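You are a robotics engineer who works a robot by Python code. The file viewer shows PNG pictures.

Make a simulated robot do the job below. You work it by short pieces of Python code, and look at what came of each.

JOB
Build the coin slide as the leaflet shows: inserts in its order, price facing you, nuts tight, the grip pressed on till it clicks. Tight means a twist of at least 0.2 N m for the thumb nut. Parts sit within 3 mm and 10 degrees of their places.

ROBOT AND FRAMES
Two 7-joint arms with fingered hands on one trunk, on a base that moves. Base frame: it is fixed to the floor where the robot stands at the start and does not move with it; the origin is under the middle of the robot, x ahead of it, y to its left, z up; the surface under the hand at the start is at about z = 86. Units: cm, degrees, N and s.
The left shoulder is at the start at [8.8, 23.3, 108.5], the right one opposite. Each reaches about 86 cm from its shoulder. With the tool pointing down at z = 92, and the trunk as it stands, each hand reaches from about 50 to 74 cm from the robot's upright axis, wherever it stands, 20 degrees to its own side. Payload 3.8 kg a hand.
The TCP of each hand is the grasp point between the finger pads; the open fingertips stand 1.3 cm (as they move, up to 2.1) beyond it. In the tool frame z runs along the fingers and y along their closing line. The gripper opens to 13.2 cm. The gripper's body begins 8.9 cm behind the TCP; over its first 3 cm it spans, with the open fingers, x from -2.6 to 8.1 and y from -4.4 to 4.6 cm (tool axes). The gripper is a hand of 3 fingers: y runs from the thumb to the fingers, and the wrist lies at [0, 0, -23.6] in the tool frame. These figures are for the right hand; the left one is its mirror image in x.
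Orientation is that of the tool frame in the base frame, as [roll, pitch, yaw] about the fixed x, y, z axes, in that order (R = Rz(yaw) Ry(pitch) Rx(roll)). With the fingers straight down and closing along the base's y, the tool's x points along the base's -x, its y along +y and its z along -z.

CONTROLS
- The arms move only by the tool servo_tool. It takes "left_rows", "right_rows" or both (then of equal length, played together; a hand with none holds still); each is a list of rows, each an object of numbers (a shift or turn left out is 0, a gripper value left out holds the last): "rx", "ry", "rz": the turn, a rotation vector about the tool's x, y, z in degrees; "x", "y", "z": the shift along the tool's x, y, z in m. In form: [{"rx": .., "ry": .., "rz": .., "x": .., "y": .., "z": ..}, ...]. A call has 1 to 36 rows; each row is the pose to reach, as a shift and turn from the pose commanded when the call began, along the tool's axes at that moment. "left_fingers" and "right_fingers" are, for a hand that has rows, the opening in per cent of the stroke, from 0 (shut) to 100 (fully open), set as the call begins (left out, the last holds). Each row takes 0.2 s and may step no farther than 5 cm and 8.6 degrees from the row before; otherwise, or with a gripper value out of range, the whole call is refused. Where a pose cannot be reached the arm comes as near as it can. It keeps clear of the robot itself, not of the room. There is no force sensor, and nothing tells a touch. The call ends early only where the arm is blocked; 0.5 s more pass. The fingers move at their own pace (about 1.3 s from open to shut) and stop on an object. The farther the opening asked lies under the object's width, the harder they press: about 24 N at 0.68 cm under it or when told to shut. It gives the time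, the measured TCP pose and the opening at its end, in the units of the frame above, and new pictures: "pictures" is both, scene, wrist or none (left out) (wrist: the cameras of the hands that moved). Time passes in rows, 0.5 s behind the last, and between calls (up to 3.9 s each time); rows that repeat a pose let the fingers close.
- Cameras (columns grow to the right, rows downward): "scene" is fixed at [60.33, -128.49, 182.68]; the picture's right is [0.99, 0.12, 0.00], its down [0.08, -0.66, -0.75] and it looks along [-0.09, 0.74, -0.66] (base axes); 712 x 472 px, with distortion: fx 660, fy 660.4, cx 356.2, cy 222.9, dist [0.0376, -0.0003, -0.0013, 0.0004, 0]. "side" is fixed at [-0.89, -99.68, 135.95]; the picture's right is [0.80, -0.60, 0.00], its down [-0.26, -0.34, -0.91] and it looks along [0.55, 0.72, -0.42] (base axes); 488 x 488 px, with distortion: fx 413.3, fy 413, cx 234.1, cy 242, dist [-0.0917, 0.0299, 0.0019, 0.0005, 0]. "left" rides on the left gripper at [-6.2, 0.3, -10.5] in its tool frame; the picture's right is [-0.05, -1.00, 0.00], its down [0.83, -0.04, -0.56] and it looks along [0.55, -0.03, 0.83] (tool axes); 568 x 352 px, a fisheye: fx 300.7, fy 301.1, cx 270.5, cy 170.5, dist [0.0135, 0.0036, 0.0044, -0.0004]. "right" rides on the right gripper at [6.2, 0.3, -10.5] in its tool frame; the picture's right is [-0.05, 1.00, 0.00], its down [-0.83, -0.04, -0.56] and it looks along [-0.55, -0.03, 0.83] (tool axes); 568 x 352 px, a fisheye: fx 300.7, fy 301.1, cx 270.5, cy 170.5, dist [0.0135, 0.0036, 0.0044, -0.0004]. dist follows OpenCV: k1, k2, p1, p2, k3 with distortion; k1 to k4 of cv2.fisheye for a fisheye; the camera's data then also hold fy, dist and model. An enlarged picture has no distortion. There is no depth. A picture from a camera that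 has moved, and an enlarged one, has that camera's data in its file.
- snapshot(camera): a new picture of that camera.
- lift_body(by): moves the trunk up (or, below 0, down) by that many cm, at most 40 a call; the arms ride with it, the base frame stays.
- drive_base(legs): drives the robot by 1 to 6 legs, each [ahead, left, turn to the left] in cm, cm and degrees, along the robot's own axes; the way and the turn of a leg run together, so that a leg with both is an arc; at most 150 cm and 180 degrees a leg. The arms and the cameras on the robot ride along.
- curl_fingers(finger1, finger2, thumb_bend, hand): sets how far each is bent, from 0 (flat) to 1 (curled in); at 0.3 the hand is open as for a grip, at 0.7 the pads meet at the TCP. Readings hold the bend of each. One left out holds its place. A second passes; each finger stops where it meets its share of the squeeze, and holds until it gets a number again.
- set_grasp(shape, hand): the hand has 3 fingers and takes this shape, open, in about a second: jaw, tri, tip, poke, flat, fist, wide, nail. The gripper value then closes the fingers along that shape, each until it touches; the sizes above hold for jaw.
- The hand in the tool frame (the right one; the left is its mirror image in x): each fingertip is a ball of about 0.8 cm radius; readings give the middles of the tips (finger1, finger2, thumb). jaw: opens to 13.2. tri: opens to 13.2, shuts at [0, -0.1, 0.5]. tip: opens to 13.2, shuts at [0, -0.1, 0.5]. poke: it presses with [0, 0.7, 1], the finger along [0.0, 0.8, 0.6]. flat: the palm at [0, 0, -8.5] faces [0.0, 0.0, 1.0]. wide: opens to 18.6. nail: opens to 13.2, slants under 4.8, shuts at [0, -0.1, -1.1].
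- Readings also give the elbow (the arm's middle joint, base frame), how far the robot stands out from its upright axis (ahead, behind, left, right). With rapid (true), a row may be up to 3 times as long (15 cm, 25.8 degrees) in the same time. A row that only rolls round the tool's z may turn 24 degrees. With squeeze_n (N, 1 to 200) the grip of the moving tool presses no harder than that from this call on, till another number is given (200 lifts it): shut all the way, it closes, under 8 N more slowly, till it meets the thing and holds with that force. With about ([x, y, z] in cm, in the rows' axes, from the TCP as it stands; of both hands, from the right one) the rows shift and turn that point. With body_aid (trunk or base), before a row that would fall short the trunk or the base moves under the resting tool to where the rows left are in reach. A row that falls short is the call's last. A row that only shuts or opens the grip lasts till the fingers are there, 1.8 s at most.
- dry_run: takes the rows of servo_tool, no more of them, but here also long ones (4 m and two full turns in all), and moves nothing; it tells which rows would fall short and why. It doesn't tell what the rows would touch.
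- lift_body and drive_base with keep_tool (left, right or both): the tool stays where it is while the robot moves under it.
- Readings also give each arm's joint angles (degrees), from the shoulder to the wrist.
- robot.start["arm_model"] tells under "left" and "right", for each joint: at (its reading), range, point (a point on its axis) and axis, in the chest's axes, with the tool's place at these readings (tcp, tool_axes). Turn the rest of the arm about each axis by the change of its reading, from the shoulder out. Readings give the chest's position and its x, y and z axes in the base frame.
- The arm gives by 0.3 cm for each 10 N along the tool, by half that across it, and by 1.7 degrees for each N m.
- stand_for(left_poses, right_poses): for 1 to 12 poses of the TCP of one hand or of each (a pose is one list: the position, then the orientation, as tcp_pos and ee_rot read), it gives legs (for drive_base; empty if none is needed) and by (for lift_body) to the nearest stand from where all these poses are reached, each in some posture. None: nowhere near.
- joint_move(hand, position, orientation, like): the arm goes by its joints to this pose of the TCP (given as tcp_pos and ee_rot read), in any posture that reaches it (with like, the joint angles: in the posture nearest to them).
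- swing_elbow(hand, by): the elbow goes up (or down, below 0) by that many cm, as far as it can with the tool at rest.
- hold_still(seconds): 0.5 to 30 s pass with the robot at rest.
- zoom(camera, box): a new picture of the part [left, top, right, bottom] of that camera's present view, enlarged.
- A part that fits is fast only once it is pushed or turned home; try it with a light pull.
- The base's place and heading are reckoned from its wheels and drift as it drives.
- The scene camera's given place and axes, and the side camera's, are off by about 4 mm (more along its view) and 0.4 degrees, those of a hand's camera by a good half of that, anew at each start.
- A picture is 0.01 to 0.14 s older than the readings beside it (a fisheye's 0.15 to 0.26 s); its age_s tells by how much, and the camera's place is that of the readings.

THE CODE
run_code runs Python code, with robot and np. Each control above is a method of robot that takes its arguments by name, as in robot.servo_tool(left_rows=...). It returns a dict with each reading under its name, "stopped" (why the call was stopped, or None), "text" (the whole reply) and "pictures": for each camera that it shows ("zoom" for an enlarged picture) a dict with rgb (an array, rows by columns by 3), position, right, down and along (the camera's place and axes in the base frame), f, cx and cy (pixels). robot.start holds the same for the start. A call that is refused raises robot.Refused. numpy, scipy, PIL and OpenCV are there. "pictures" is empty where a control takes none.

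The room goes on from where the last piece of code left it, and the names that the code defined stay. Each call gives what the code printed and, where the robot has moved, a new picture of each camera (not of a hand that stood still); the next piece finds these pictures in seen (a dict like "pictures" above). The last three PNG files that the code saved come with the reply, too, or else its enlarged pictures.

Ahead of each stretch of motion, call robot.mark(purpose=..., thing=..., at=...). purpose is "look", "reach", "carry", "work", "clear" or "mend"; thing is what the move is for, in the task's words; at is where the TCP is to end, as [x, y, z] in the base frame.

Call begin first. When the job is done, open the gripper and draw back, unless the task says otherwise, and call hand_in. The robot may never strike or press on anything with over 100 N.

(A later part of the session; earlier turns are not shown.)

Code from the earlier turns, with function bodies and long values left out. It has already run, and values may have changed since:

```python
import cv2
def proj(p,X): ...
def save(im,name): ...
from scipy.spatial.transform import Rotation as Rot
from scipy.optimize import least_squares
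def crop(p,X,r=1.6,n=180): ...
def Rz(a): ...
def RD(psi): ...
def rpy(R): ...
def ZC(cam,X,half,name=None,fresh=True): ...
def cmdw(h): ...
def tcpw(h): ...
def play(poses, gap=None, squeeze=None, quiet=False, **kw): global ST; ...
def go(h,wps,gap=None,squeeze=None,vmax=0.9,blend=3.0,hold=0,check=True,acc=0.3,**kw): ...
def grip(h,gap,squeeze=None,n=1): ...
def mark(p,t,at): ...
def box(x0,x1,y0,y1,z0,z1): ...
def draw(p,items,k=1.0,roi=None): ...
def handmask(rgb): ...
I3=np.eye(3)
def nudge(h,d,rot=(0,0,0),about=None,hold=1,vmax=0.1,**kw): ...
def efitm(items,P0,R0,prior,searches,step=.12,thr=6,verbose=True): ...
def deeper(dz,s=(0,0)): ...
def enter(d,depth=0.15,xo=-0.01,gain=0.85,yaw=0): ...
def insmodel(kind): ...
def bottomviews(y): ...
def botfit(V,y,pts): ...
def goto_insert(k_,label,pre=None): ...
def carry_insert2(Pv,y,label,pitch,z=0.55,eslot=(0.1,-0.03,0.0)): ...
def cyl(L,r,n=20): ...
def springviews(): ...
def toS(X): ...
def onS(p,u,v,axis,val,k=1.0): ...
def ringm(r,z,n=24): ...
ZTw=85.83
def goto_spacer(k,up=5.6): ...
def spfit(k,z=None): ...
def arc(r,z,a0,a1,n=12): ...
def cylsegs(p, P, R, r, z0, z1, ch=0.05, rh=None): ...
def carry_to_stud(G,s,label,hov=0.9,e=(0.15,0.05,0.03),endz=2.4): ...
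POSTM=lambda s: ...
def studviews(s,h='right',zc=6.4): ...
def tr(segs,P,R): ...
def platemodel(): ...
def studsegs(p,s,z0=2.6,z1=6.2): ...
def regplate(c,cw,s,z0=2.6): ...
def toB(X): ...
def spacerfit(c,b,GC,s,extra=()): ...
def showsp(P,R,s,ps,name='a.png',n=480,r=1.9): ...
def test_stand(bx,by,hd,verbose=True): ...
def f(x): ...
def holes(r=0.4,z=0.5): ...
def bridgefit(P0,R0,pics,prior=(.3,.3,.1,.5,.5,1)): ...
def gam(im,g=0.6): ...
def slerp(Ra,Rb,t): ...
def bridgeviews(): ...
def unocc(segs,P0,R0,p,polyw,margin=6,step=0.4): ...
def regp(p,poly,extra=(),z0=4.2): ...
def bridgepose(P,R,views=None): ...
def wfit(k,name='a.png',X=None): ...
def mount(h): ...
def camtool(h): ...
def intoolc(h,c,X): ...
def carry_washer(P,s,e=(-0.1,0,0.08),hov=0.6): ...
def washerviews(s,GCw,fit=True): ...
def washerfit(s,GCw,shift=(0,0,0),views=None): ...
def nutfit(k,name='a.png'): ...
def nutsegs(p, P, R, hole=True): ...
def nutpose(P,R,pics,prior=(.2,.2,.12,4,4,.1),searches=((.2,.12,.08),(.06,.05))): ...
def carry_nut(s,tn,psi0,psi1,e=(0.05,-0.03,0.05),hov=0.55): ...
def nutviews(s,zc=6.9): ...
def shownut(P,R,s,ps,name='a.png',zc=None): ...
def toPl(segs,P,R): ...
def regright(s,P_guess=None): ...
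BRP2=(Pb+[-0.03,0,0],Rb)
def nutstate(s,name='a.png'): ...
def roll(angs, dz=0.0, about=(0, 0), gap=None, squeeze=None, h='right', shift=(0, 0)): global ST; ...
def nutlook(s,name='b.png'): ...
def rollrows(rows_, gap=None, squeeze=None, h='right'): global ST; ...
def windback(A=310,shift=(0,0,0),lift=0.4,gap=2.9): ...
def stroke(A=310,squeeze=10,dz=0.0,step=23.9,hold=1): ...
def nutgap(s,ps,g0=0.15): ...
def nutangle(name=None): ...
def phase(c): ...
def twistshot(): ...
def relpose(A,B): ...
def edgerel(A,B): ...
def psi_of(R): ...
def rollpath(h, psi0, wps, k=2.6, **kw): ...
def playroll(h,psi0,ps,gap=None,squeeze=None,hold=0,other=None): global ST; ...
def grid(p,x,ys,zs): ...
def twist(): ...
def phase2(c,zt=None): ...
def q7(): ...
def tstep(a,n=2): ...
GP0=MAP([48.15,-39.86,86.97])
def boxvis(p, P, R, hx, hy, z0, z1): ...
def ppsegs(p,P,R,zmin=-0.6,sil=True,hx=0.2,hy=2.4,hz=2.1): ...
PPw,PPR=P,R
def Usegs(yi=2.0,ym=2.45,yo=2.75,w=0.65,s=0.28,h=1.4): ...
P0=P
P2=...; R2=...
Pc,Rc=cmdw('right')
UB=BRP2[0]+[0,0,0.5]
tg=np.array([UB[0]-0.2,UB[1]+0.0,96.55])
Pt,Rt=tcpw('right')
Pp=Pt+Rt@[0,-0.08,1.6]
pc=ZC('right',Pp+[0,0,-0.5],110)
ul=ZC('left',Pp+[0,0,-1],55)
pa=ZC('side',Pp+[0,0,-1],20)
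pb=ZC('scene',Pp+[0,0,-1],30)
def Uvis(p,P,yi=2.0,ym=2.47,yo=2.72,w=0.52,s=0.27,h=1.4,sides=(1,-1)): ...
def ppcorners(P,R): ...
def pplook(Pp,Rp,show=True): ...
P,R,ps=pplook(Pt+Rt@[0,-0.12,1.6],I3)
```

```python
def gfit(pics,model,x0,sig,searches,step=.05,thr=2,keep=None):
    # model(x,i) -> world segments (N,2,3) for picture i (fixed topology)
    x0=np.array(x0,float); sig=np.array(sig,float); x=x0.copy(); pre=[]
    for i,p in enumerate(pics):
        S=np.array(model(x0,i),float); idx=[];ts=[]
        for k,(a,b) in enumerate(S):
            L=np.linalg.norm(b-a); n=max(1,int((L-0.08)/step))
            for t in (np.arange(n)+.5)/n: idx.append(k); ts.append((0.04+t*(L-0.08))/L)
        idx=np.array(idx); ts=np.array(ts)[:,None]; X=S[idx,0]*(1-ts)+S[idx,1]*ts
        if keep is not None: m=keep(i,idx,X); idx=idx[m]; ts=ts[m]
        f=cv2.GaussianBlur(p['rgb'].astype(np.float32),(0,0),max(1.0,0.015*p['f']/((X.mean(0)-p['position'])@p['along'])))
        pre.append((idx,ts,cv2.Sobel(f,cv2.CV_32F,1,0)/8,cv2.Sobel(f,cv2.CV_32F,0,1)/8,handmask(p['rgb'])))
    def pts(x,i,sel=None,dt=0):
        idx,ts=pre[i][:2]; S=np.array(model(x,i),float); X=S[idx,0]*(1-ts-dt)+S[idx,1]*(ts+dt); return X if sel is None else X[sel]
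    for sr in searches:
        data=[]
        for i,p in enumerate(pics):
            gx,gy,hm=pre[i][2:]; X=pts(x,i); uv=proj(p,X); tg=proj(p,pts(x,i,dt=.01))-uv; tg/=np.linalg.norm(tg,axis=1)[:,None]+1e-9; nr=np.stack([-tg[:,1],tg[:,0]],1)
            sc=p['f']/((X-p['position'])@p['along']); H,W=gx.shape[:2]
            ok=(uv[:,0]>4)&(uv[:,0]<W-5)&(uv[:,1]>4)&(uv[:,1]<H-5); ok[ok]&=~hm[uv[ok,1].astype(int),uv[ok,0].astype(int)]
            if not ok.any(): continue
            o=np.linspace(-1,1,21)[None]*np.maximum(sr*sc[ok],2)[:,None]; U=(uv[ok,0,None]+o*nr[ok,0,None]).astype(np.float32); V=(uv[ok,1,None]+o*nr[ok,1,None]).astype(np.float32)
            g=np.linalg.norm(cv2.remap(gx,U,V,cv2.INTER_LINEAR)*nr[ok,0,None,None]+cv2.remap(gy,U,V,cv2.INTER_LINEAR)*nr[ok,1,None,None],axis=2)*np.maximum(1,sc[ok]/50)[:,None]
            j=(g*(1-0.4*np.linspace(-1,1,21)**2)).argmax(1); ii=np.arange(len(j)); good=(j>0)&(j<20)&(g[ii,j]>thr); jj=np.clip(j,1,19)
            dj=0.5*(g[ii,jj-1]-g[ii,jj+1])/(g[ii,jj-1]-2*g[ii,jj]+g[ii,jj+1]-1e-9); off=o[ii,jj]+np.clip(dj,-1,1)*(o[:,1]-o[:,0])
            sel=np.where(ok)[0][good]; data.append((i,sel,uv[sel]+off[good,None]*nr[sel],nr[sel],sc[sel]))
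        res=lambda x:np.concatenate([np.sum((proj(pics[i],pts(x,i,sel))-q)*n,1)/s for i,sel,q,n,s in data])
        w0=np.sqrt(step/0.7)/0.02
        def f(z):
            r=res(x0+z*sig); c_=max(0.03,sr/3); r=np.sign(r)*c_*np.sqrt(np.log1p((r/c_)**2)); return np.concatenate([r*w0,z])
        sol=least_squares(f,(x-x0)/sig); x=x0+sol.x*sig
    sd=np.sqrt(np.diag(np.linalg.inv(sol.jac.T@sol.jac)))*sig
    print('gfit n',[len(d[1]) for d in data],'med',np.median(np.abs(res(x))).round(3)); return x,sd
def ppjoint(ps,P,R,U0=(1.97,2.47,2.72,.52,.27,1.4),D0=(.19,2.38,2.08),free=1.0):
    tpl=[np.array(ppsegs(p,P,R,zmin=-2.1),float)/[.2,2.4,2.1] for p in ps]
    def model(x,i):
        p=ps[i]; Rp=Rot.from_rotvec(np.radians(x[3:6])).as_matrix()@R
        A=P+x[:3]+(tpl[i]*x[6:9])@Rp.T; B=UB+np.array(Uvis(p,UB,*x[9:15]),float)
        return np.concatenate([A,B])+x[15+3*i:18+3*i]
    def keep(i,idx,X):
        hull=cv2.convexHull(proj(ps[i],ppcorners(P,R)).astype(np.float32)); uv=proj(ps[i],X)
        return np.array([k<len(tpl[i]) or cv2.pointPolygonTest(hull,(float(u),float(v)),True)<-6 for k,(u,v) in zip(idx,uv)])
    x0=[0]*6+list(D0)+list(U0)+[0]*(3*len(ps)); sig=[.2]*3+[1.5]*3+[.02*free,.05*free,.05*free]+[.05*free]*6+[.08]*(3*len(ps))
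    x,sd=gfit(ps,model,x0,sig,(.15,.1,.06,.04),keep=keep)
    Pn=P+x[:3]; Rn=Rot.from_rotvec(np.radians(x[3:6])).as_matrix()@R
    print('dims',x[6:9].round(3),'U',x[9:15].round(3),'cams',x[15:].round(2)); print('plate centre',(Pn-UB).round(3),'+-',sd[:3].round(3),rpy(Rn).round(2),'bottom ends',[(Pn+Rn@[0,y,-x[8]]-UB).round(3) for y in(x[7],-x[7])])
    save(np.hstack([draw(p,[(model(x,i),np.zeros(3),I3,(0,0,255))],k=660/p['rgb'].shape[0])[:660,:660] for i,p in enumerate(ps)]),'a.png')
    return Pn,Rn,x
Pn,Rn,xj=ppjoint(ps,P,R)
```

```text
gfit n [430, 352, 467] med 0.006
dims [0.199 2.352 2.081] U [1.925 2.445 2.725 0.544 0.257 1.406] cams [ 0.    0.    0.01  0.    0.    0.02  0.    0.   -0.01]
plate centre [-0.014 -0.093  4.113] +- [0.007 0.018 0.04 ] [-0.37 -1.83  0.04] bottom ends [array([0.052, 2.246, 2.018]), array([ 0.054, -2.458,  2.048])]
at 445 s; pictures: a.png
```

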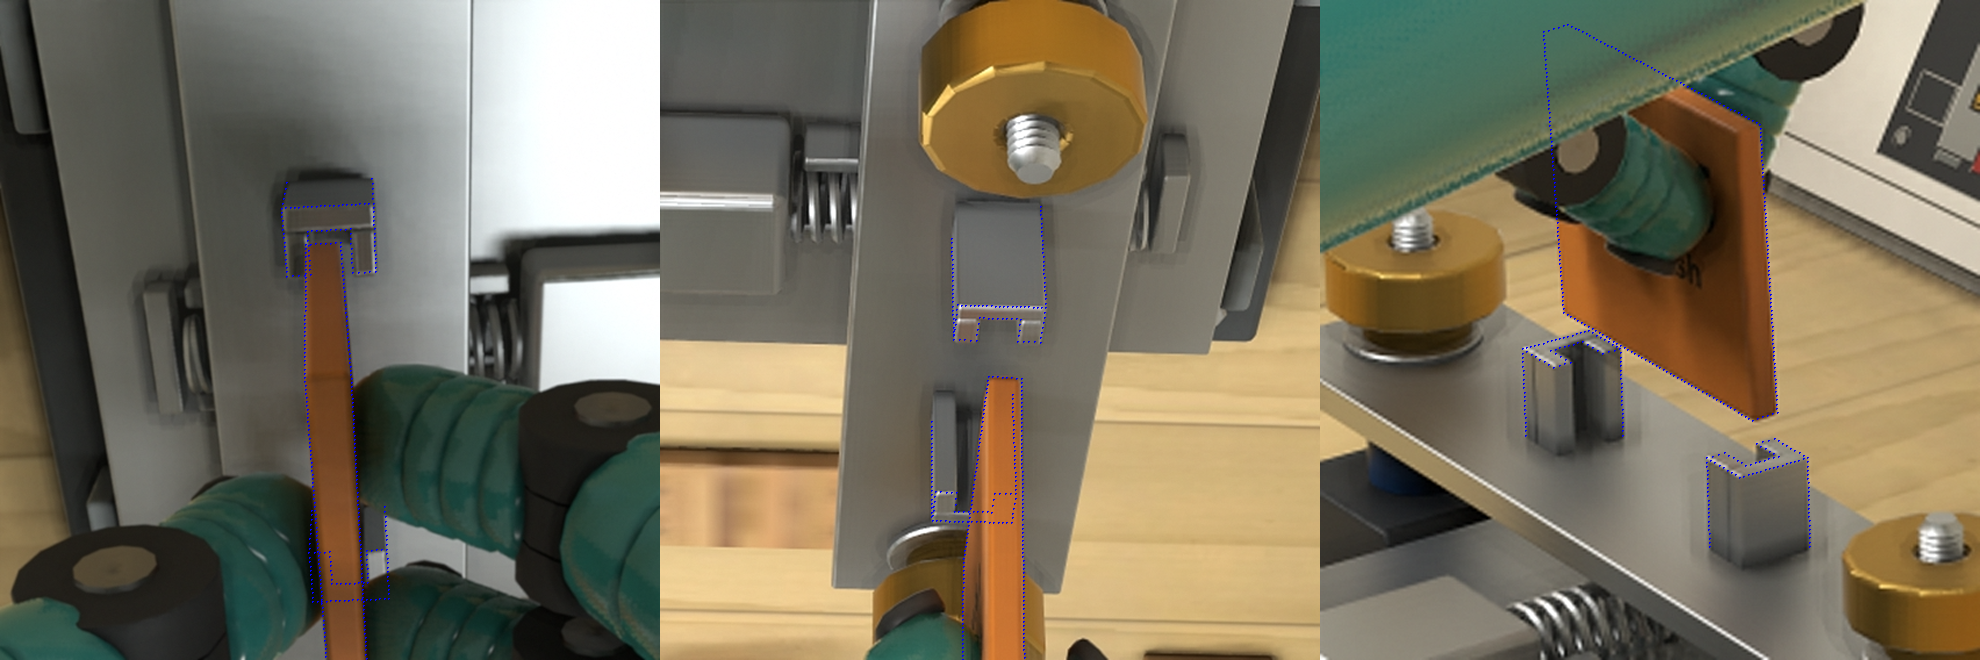

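```python
Bc=Pn+Rn@[0,0,-2.08]
rv=Rot.from_matrix(Rn.T).as_rotvec(degrees=True); d=UB+[0,0,1.56]-Bc; print(rv,d)
nudge('right',d,rot=rv,about=Bc,vmax=0.06)
P,R,ps=pplook(UB+[0,0,1.56+2.08],I3,show=False)
UF=tuple(xj[9:15]); DF=tuple(xj[6:9])
Pn,Rn,x=ppjoint(ps,P,R,UF,DF,free=0.2)
```

```text
[ 0.37   1.831 -0.037] [-0.053  0.106 -0.474]
t 445.9 right tcp [ 52.14 -14.89  96.  ] err [ 0.09  0.04 -0.08] [-0.4 -0.   0.2] gap 0.0 tips [[1.18, 0.79, 0.56], [-1.22, 0.72, 0.54], [0.09, -0.92, 0.43]] q [127, 56, -75, 113, -70, 91, 90]
efitm n [300] med 0.015
right [-0.122  0.058 -0.05 ] [ 0.    0.   -0.03]
efitm n [402] med 0.012
left [-0.032 -0.015  0.041] [ 0.    0.   -0.34]
efitm n [198] med 0.011
side [ 0.001 -0.034 -0.02 ] [-0.   0.   0.1]
efitm n [244, 164, 205] med 0.013
efitm n [244, 166, 204] med 0.013
plate centre [-0.024  0.083  3.557] [-0.03  0.24  0.07] bottom ends [array([-0.036,  2.481,  1.455]), array([-0.03 , -2.319,  1.458])]
gfit n [446, 333, 396] med 0.01
dims [0.198 2.348 2.08 ] U [1.923 2.444 2.724 0.541 0.257 1.406] cams [ 0.02  0.    0.02  0.   -0.    0.02 -0.01  0.01 -0.03]
plate centre [-0.041  0.007  3.583] +- [0.007 0.019 0.019] [0.17 0.18 0.15] bottom ends [array([-0.053,  2.362,  1.51 ]), array([-0.041, -2.335,  1.496])]
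at 446 s; pictures: scene, right, side, a.png
```

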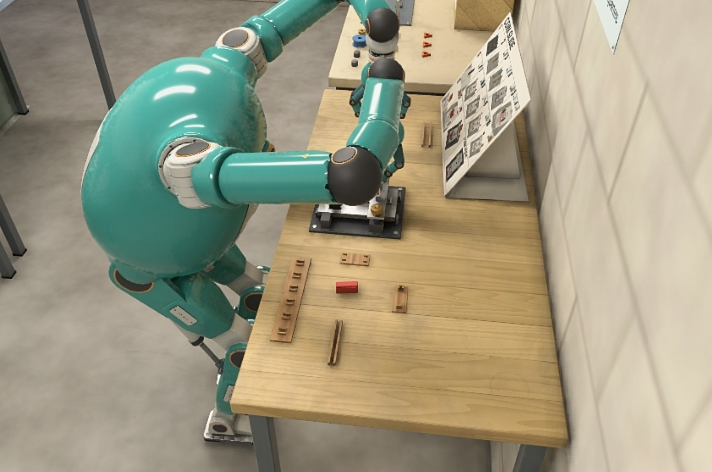

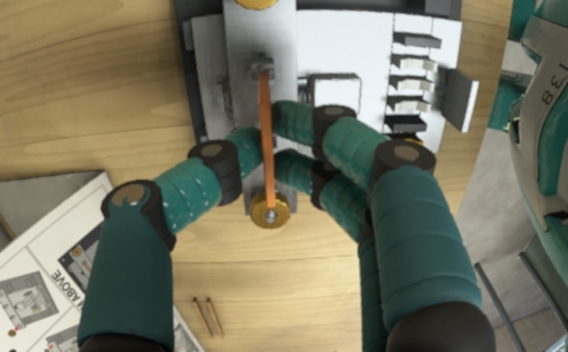

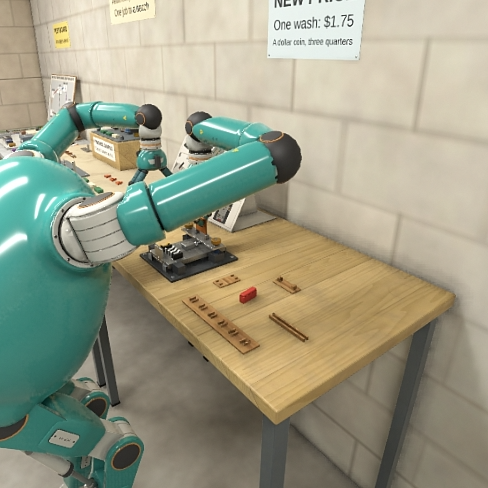

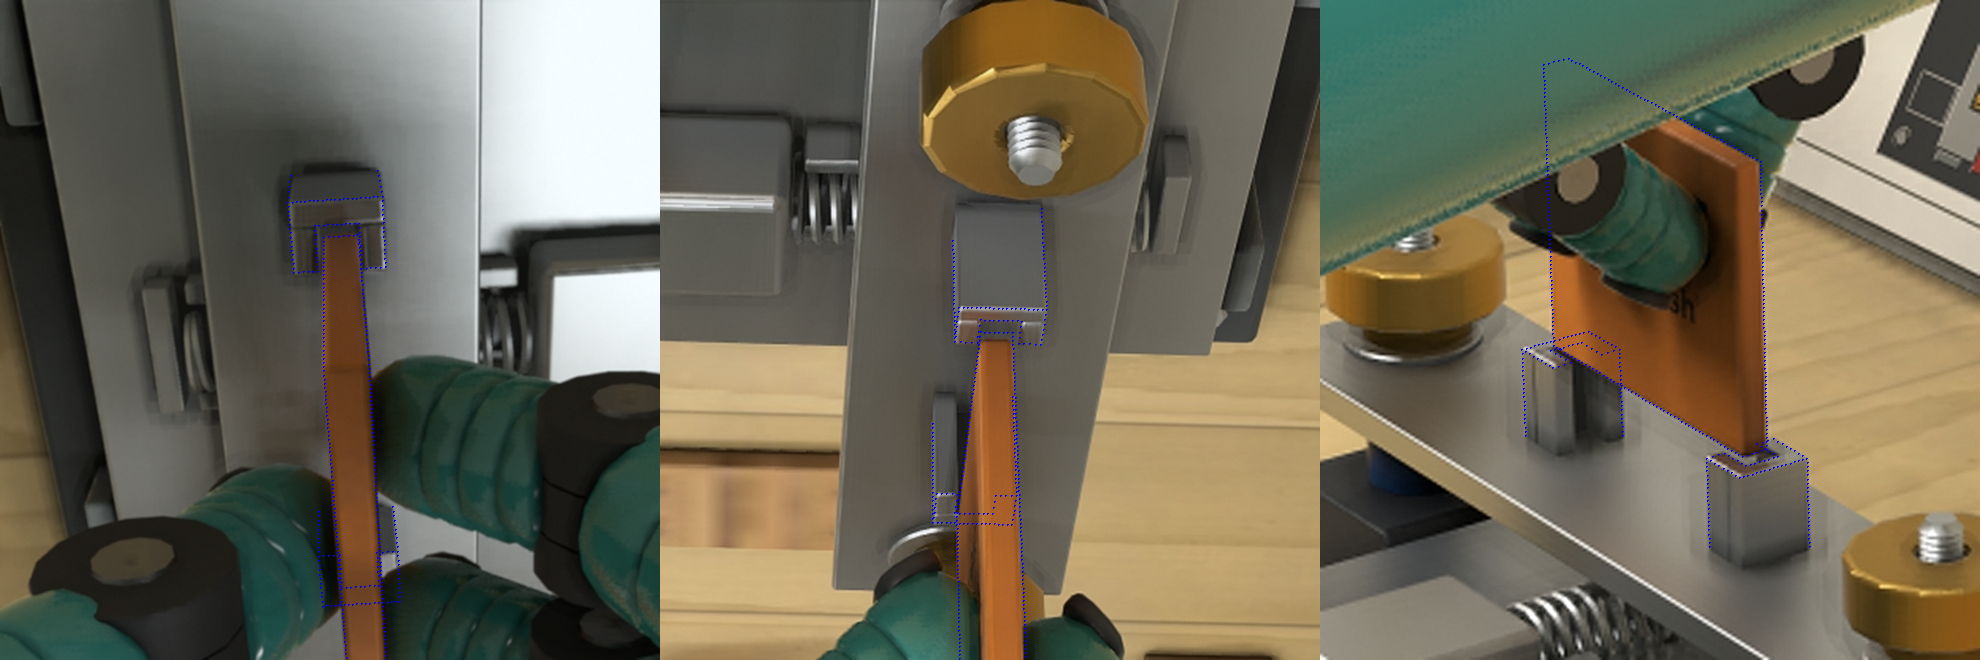

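```python
Pc,Rc=cmdw('right')
play({'right':[(Pc+[0.045,0,-0.03],Rc),(Pc+[0.045,0,-0.17],Rc),(Pc+[0.045,0,-0.38],Rc),(Pc+[0.045,0,-0.55],Rc),(Pc+[0.045,0,-0.6],Rc)]})
P,R,ps=pplook(UB+[0,0,0.95+2.08],I3,show=False)
Pn,Rn,x=ppjoint(ps,P,R,UF,DF,free=0.2)
```

```text
t 447.2 right tcp [ 52.13 -14.94  95.72] err [ 0.04 -0.01  0.24] [-0.3 -0.   0.4] gap 0.0 tips [[1.21, 0.85, 0.55], [-1.22, 0.72, 0.54], [0.09, -0.92, 0.43]] q [127, 56, -75, 113, -70, 91, 90]
efitm n [285] med 0.012
right [-0.124  0.092 -0.033] [ 0.    0.   -0.06]
efitm n [365] med 0.011
left [-0.04   0.021  0.022] [ 0.   -0.   -0.31]
efitm n [111] med 0.009
side [-0.012 -0.051 -0.038] [-0.   -0.    0.12]
efitm n [238, 154, 178] med 0.014
efitm n [240, 156, 180] med 0.013
plate centre [0.03  0.127 3.295] [ 0.88 -0.25 -0.68] bottom ends [array([0.068, 2.559, 1.232]), array([ 0.012, -2.241,  1.158])]
gfit n [451, 323, 362] med 0.007
dims [0.198 2.349 2.076] U [1.923 2.444 2.724 0.539 0.258 1.406] cams [ 0.    0.01  0.01 -0.   -0.01  0.02  0.    0.02 -0.01]
plate centre [0.027 0.09  3.375] +- [0.007 0.018 0.02 ] [ 4.6 -0.  -0.9] bottom ends [array([0.067, 2.598, 1.494]), array([-0.007, -2.085,  1.118])]
at 447 s; pictures: scene, right, side, a.png
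```

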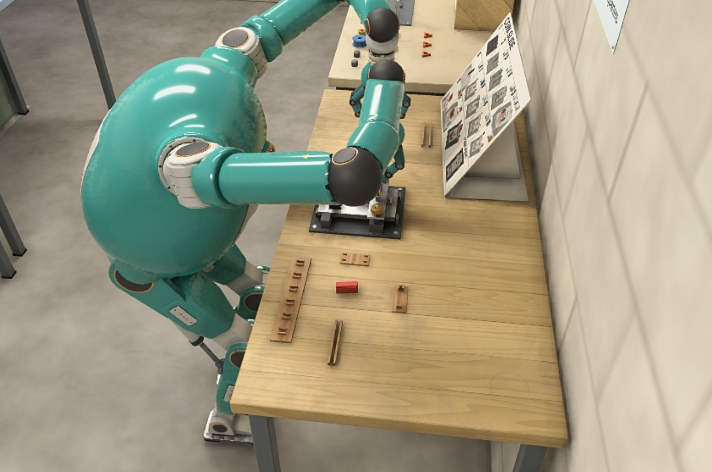

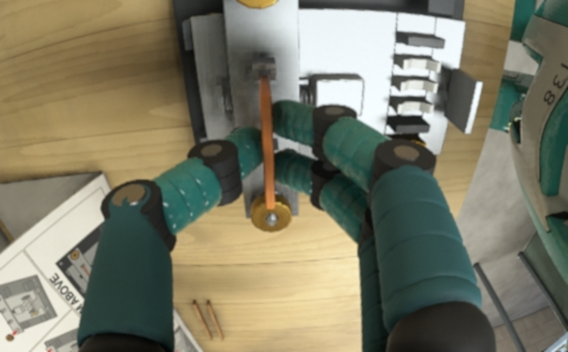

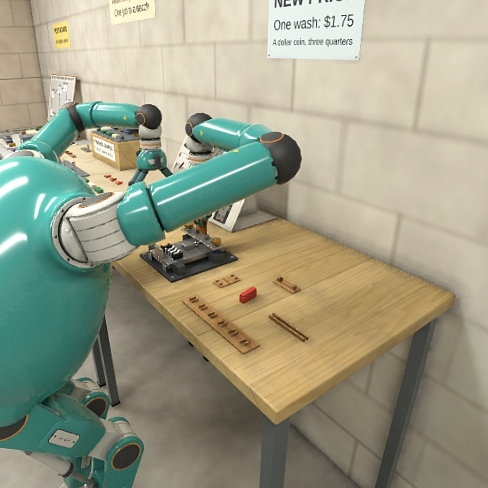

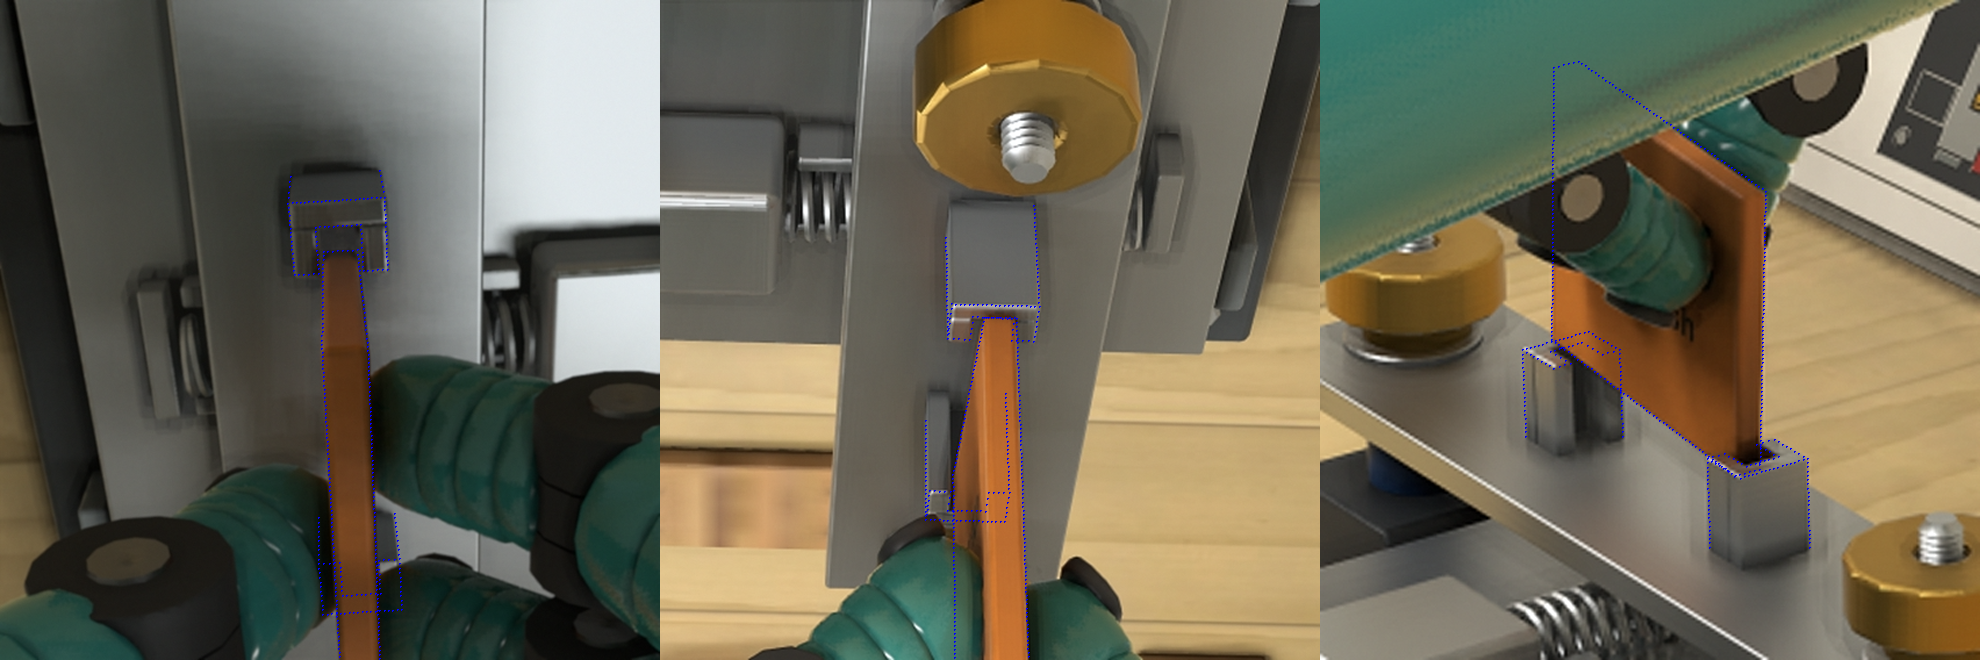

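```python
mark('mend','price plate',[UB[0],UB[1],UB[2]+3.7])
Pc,Rc=cmdw('right'); Q=Rz(0.5)
play({'right':[(Pc+[0,0,0.2],Rc),(Pc+[-0.02,-0.05,0.36],Rc),(Pc+[-0.035,-0.15,0.38],Q@Rc),(Pc+[-0.035,-0.2,0.38],Q@Rc),(Pc+[-0.035,-0.2,0.38],Q@Rc)]})
P,R,ps=pplook(Pn+[-0.03,-0.2,0.05],Rn,show=False)
Pn,Rn,x=ppjoint(ps,P,R,UF,DF,free=0.2)
```

```text
t 448.3 right tcp [ 52.16 -14.96  95.88] err [0.11 0.17 0.02] [-0.4 -0.1  0.3] gap 0.0 tips [[1.11, 0.71, 0.48], [-1.22, 0.72, 0.54], [0.09, -0.92, 0.43]] q [127, 56, -75, 113, -70, 91, 89]
efitm n [269] med 0.013
right [ 0.031  0.095 -0.006] [-0.    0.   -0.07]
efitm n [388] med 0.009
left [-0.021  0.006  0.037] [ 0.   -0.   -0.26]
efitm n [151] med 0.014
side [ 0.007 -0.049 -0.026] [-0.  -0.   0.1]
efitm n [243, 162, 201] med 0.008
efitm n [244, 162, 190] med 0.007
plate centre [0.019 0.007 3.477] [ 1.64 -0.21  0.35] bottom ends [array([0.012, 2.466, 1.446]), array([ 0.041, -2.332,  1.309])]
gfit n [444, 340, 385] med 0.007
dims [0.2   2.35  2.077] U [1.924 2.444 2.725 0.542 0.257 1.406] cams [ 0.01  0.01  0.01 -0.    0.01  0.01  0.01  0.01 -0.02]
plate centre [ 0.019 -0.045  3.454] +- [0.007 0.018 0.02 ] [ 1.32 -0.33  0.1 ] bottom ends [array([0.026, 2.352, 1.432]), array([ 0.035, -2.347,  1.324])]
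at 449 s; pictures: scene, side, a.png
```

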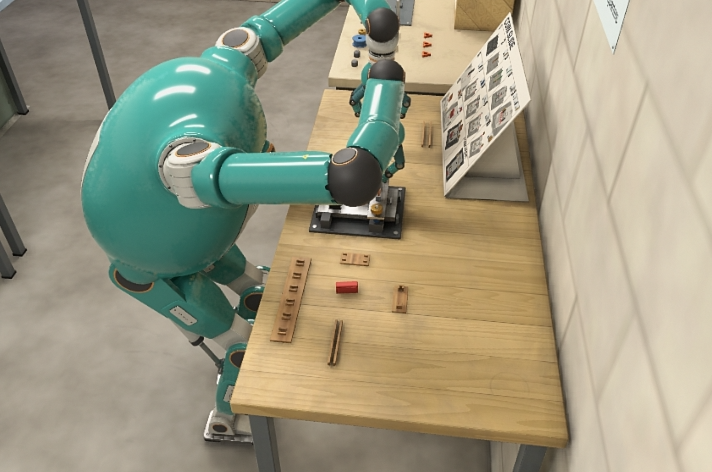

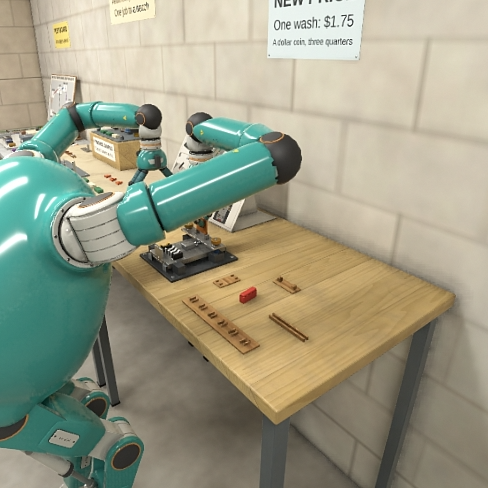

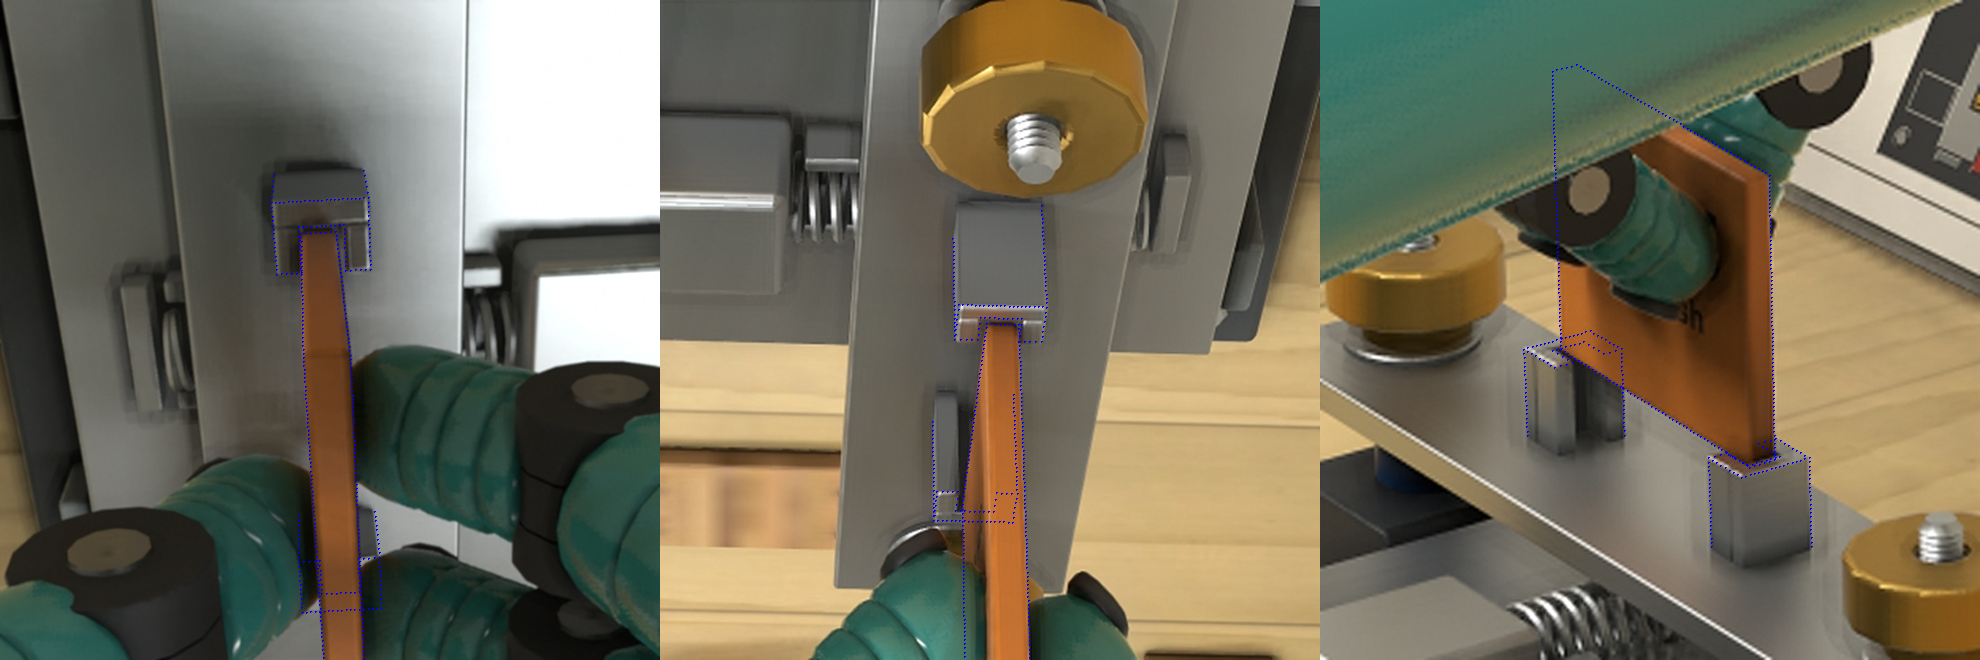

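```python
mark('carry','price plate',[UB[0],UB[1],UB[2]+3.7])
Pc,Rc=cmdw('right'); s=np.array([-0.03,-0.03,0])
play({'right':[(Pc+s+[0,0,-z],Rc) for z in (0.04,0.16,0.3,0.42,0.48)]})
P,R,ps=pplook(Pn+[-0.03,-0.02,-0.4],Rn,show=False)
Pn,Rn,x=ppjoint(ps,P,R,UF,DF,free=0.2)
```

```text
t 450.2 right tcp [ 52.08 -15.01  95.53] err [0.06 0.16 0.15] [-0.4 -0.1  0.3] gap 0.0 tips [[1.11, 0.71, 0.48], [-1.22, 0.72, 0.54], [0.09, -0.92, 0.43]] q [126, 56, -76, 113, -70, 90, 89]
efitm n [190] med 0.016
right [-0.041  0.035 -0.048] [ 0.    0.   -0.31]
efitm n [355] med 0.012
left [-0.013  0.008  0.033] [ 0.    0.   -0.26]
efitm n [120] med 0.012
side [-0.    -0.061 -0.041] [-0.  -0.   0.1]
efitm n [258, 137, 193] med 0.016
efitm n [188, 136, 193] med 0.017
plate centre [-0.086 -0.084  2.92 ] [ 1.99 -2.17 -1.1 ] bottom ends [array([0.038, 2.385, 0.906]), array([-0.048, -2.411,  0.74 ])]
gfit n [408, 289, 327] med 0.009
dims [0.199 2.35  2.077] U [1.923 2.445 2.723 0.539 0.255 1.406] cams [-0.13  0.01 -0.05 -0.    0.    0.01  0.01  0.01 -0.01]
plate centre [-0.026  0.01   2.867] +- [0.007 0.022 0.022] [ 2.12 -1.26 -0.03] bottom ends [array([0.019, 2.436, 0.88 ]), array([ 0.02 , -2.261,  0.706])]
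at 450 s; pictures: scene, right, side, a.png
```

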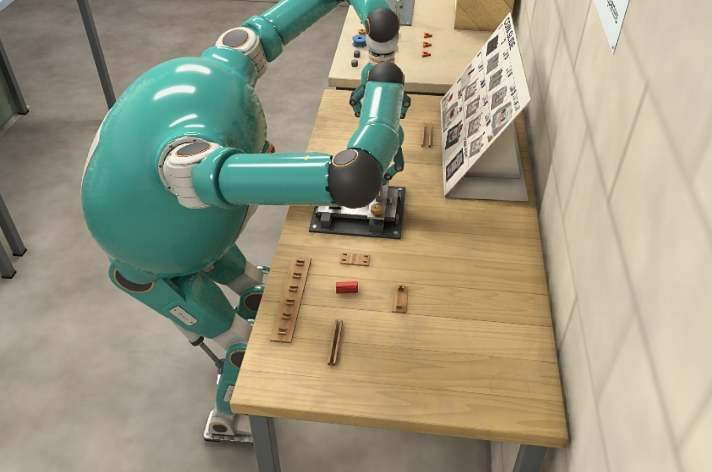

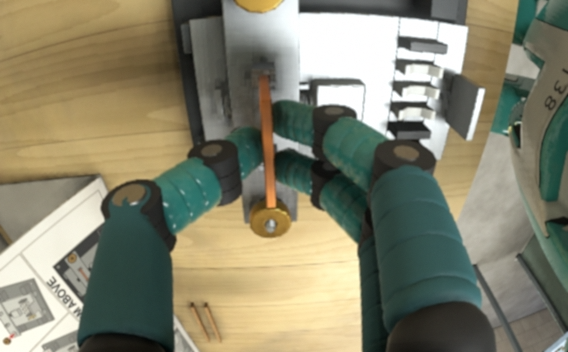

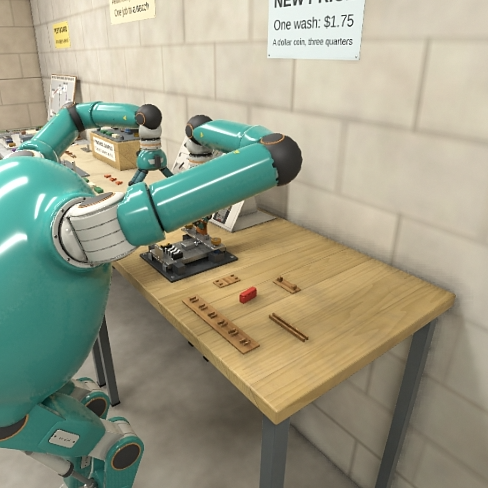

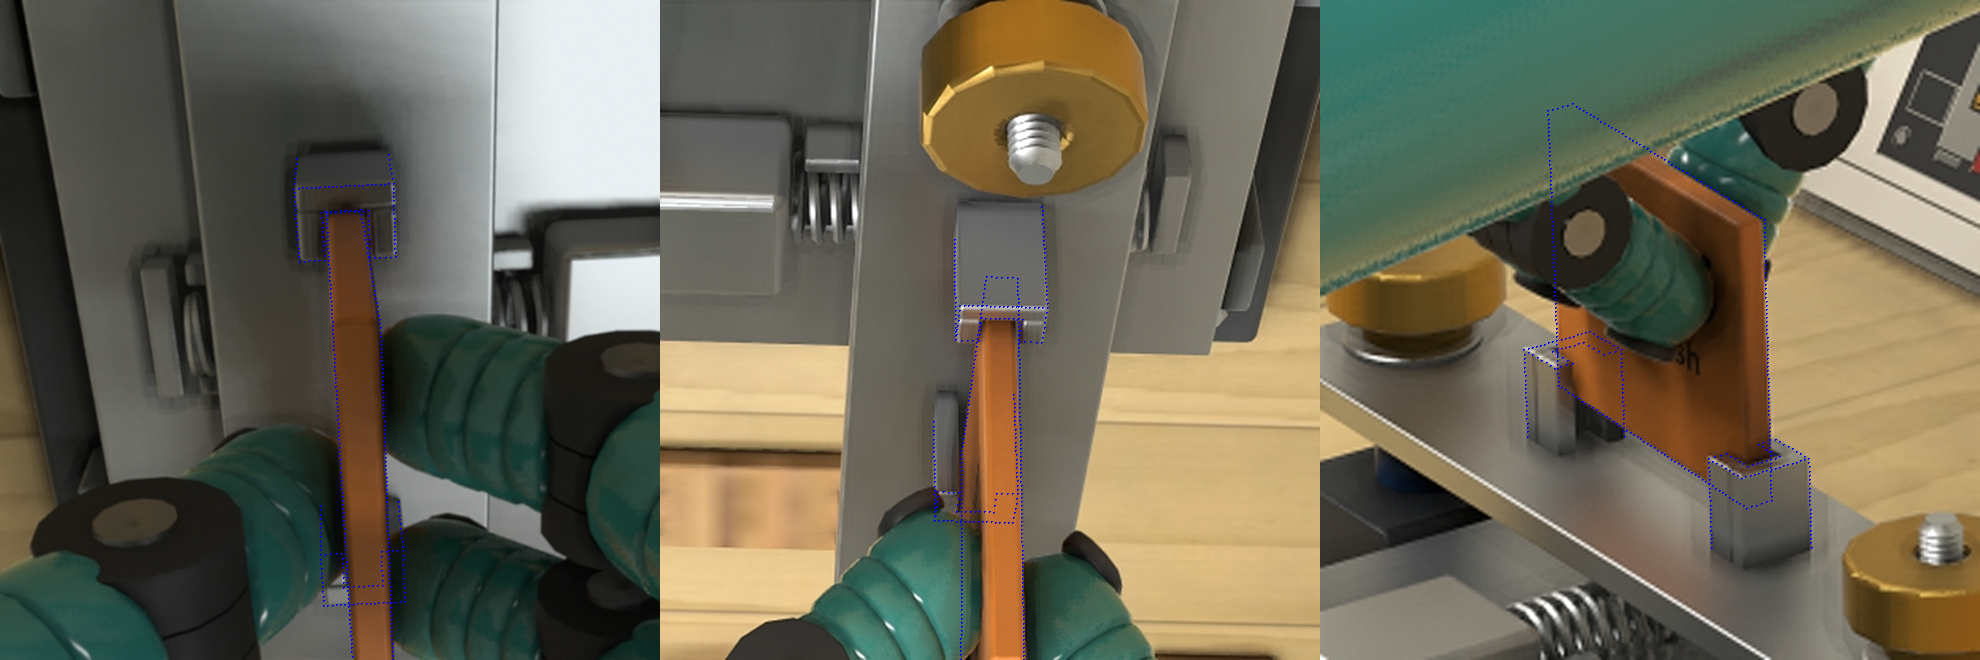

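```python
nudge('right',[0.03,-0.02,-0.88],rot=(-1.2,0.5,0),about=Pn+[0,0,-1.5],vmax=0.06,hold=0)
P,R,ps=pplook(UB+[0,0,2.1],I3,show=False)
Pn,Rn,x=ppjoint(ps,P,R,UF,DF,free=0.2)
```

```text
t 451.4 right tcp [ 52.11 -14.91  94.66] err [0.02 0.21 0.16] [ 0.  -0.2  0.3] gap 0.0 tips [[1.11, 0.71, 0.48], [-1.22, 0.72, 0.54], [0.09, -0.92, 0.43]] q [126, 55, -76, 113, -71, 91, 89]
efitm n [240] med 0.016
right [-0.078  0.078 -0.035] [ 0.    0.   -0.11]
efitm n [301] med 0.011
left [-0.019  0.014  0.029] [ 0.    0.   -0.23]
efitm n [110] med 0.012
side [ 0.004 -0.059 -0.035] [-0.   -0.    0.14]
efitm n [237, 159, 220] med 0.009
efitm n [241, 160, 214] med 0.009
plate centre [-0.031  0.013  2.125] [ 0.38 -0.93  0.15] bottom ends [array([-0.004,  2.427,  0.041]), array([ 0.009, -2.373,  0.009])]
gfit n [427, 264, 338] med 0.009
dims [0.199 2.357 2.069] U [1.924 2.445 2.722 0.539 0.257 1.406] cams [-0.01  0.07  0.02  0.   -0.01  0.01  0.    0.01 -0.01]
plate centre [-0.028 -0.019  2.142] +- [0.007 0.022 0.022] [ 0.93 -0.87  0.12] bottom ends [array([-0.002,  2.371,  0.111]), array([ 0.009, -2.342,  0.035])]
at 451 s; pictures: scene, right, side, a.png
```

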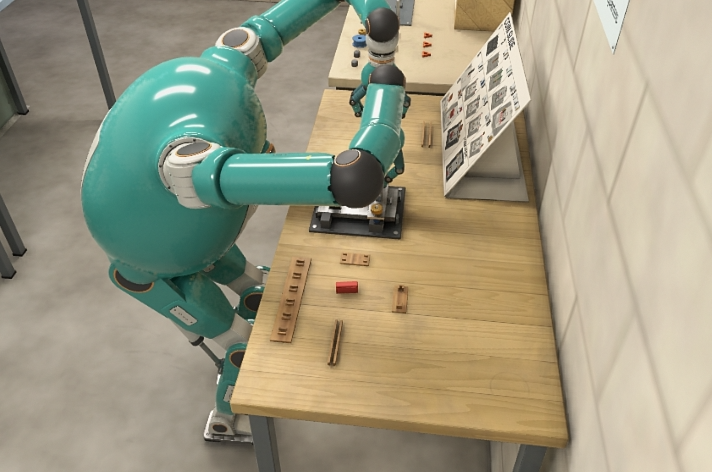

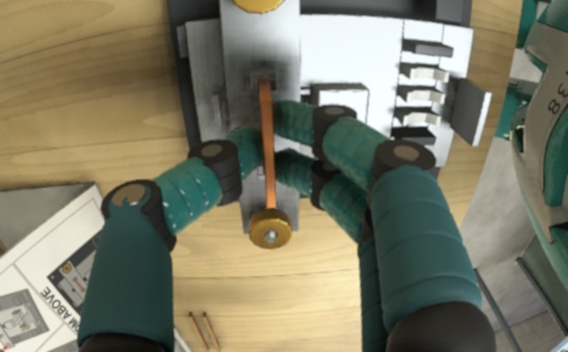

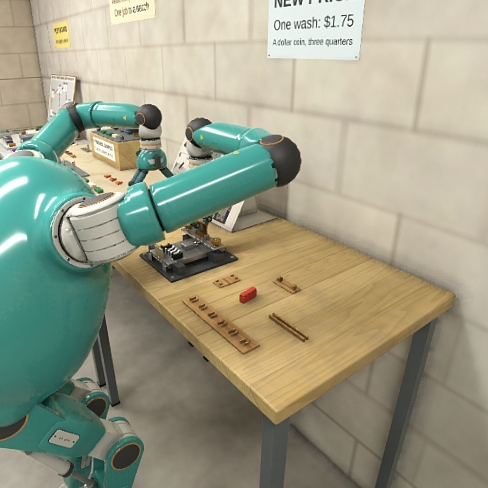

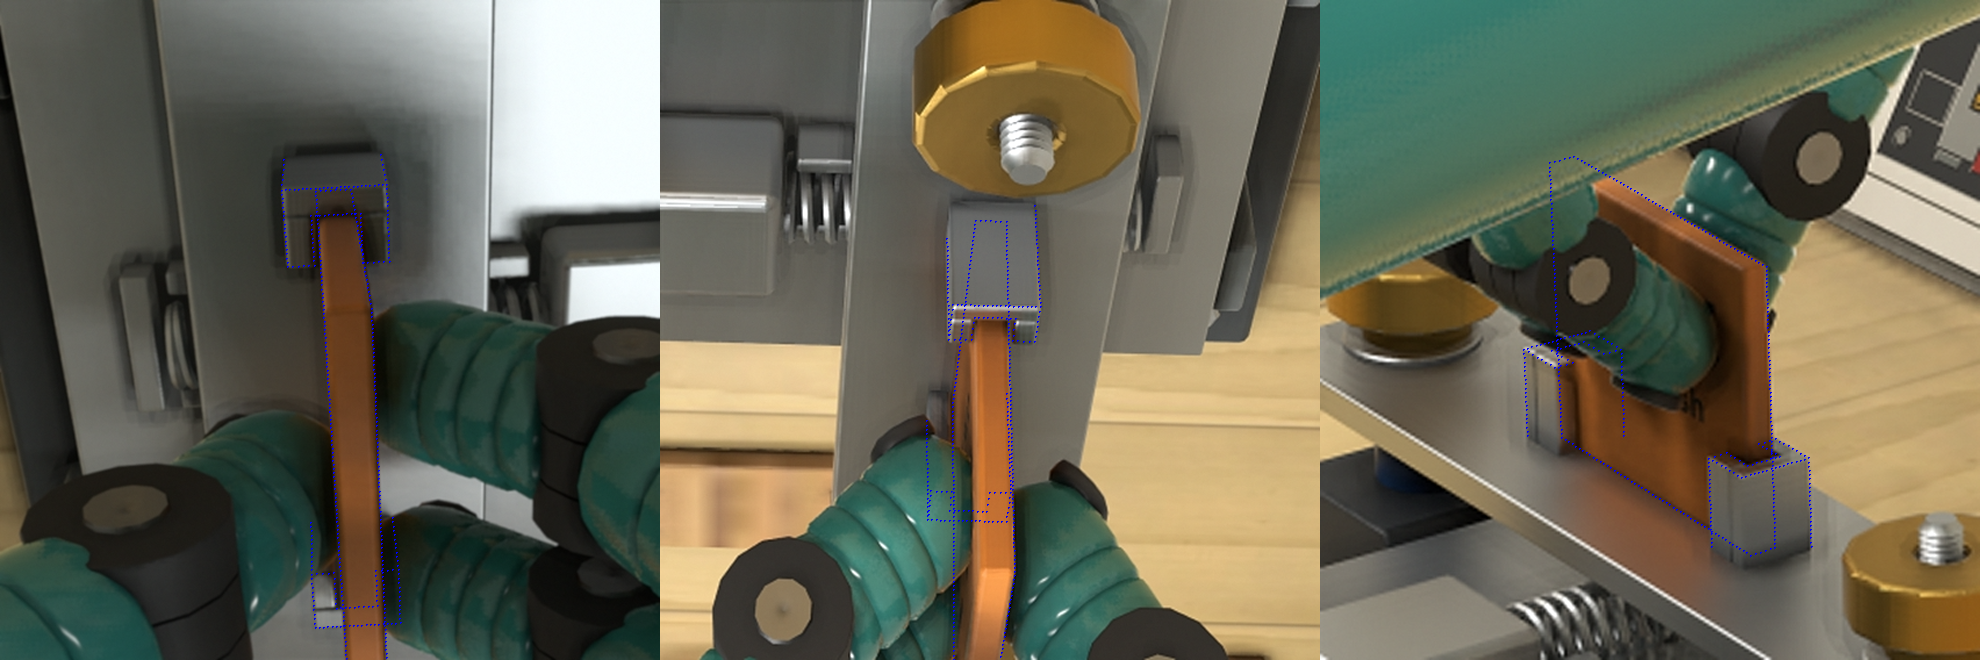

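```python
ga=ZC('side',GP0,16); gb=ZC('scene',GP0,22)
def gsegs(p,P,R,D=(2.15,.65,1.05),sil=True): return [(a,b) for a,b,n in boxvis(p,P,R,D[0],D[1],-D[2],D[2]) if not(sil and n==2)]
R0=Rz(9.5)
tp=[np.array(gsegs(p,GP0,R0),float)/[2.15,.65,1.05] for p in (ga,gb)]
def gm(x,i): return np.array([x[0],x[1],x[2]+x[6]])+(tp[i]*x[4:7])@Rz(x[3]).T
x,sd=gfit([ga,gb],gm,[GP0[0],GP0[1],ZTw,9.5,2.15,.65,1.05],[.3,.3,.03,3,.1,.1,.1],(.25,.15,.08,.05)); print(x.round(3),sd.round(3)); GX=x.copy()
save(np.hstack([draw(p,[(gm(x,i),np.zeros(3),I3,(0,0,255))],k=600/p['rgb'].shape[0])[:600] for i,p in enumerate((ga,gb))]),'a.png')
import os; print(sorted(os.listdir('.'))[:200])
```

```text
gfit n [284, 296] med 0.006
[ 48.143 -39.842  85.84    9.328   2.152   0.644   1.   ] [0.006 0.011 0.014 0.249 0.006 0.01  0.01 ]
['.link', '.mark', '.new', '.shown', 'a.png', 'b.png', 'c.png', 'now.json', 'pics', 'printed.txt']
at 451 s; pictures: a.png
```

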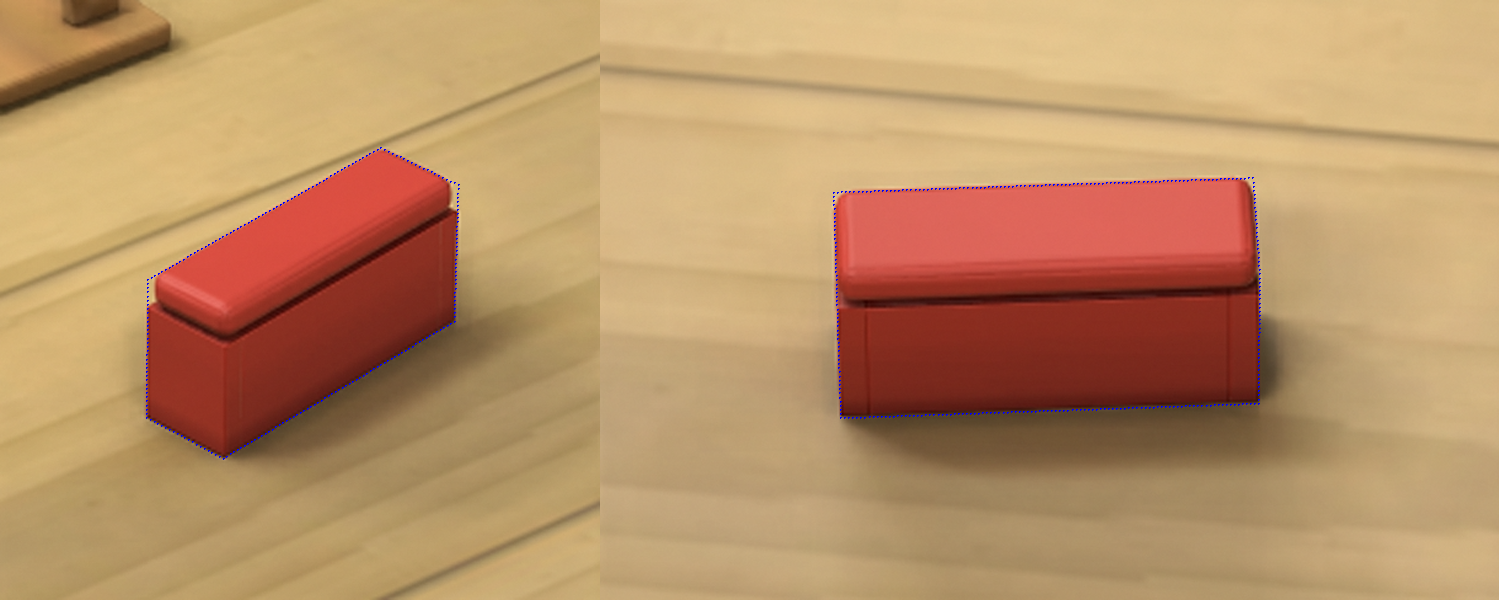

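```python
Pc,Rc=cmdw('right')
mark('clear','price plate',Pc+[0,0,3])
grip('right',2.8)
Gw=np.array([GX[0],GX[1],ZTw+1.05]); GR=Rz(GX[3])
tg=np.array([Gw[0]-0.08,Gw[1]+0.03,89.9])
mark('reach','red grip',[Gw[0],Gw[1],87.75])
go('right',[(Pc+[0,0,3.6],RD(90),0.5),(np.array([Pc[0]-1,Pc[1]-9,98.0]),RD(65)),(tg+[0,1.0,3.5],RD(11)),(tg,RD(GX[3]),0.3)],blend=1.8)
gc=ZC('right',Gw+[0,0,0.5],80)
P,R=efitm([(gc,gsegs(gc,Gw,GR))],Gw,GR,prior=(.3,.3,.2,.5,.5,1),searches=(.3,.2,.12,.08,.05),thr=2,step=.08)
print(P,rpy(R),'in tool',intoolc('right',gc,P)); Pt,Rt=tcpw('right'); print('by reading',Rt.T@(Gw-Pt))
ul=ZC('left',UB+[0,0,2],50); pa=ZC('side',UB+[0,0,2],20)
save(np.hstack([draw(gc,[(box(-2.15,2.15,-.65,.65,-1.05,1.05),P,R,(0,0,255))],k=600/568)[:600,:600],cv2.resize(ul['rgb'],(600,600)),cv2.resize(pa['rgb'],(600,600))]),'a.png')
```

```text
t 452.8 right tcp [ 52.16 -15.05  94.47] err [ 0.08  0.07 -0.03] [-0.1 -0.2  0.2] gap 2.79 tips [[1.22, 2.19, 0.48], [-1.17, 2.18, 0.6], [0.02, -2.33, 0.28]] q [126, 55, -76, 113, -71, 90, 89]
t 456.6 right tcp [ 48.18 -39.87  89.93] err [ 0.12 -0.06  0.03] [ 0.1 -0.1  0.4] gap 2.77 tips [[1.22, 2.19, 0.48], [-1.17, 2.18, 0.6], [0.02, -2.33, 0.28]] q [114, 105, -81, 137, -76, 82, 141]
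efitm n [190] med 0.005
[ 48.026 -39.597  86.514] [ 0.002 -0.007  9.391] in tool [0.16  0.082 3.366]
by reading [0.037 0.03  3.05 ]
at 457 s; pictures: scene, right, side, a.png
```

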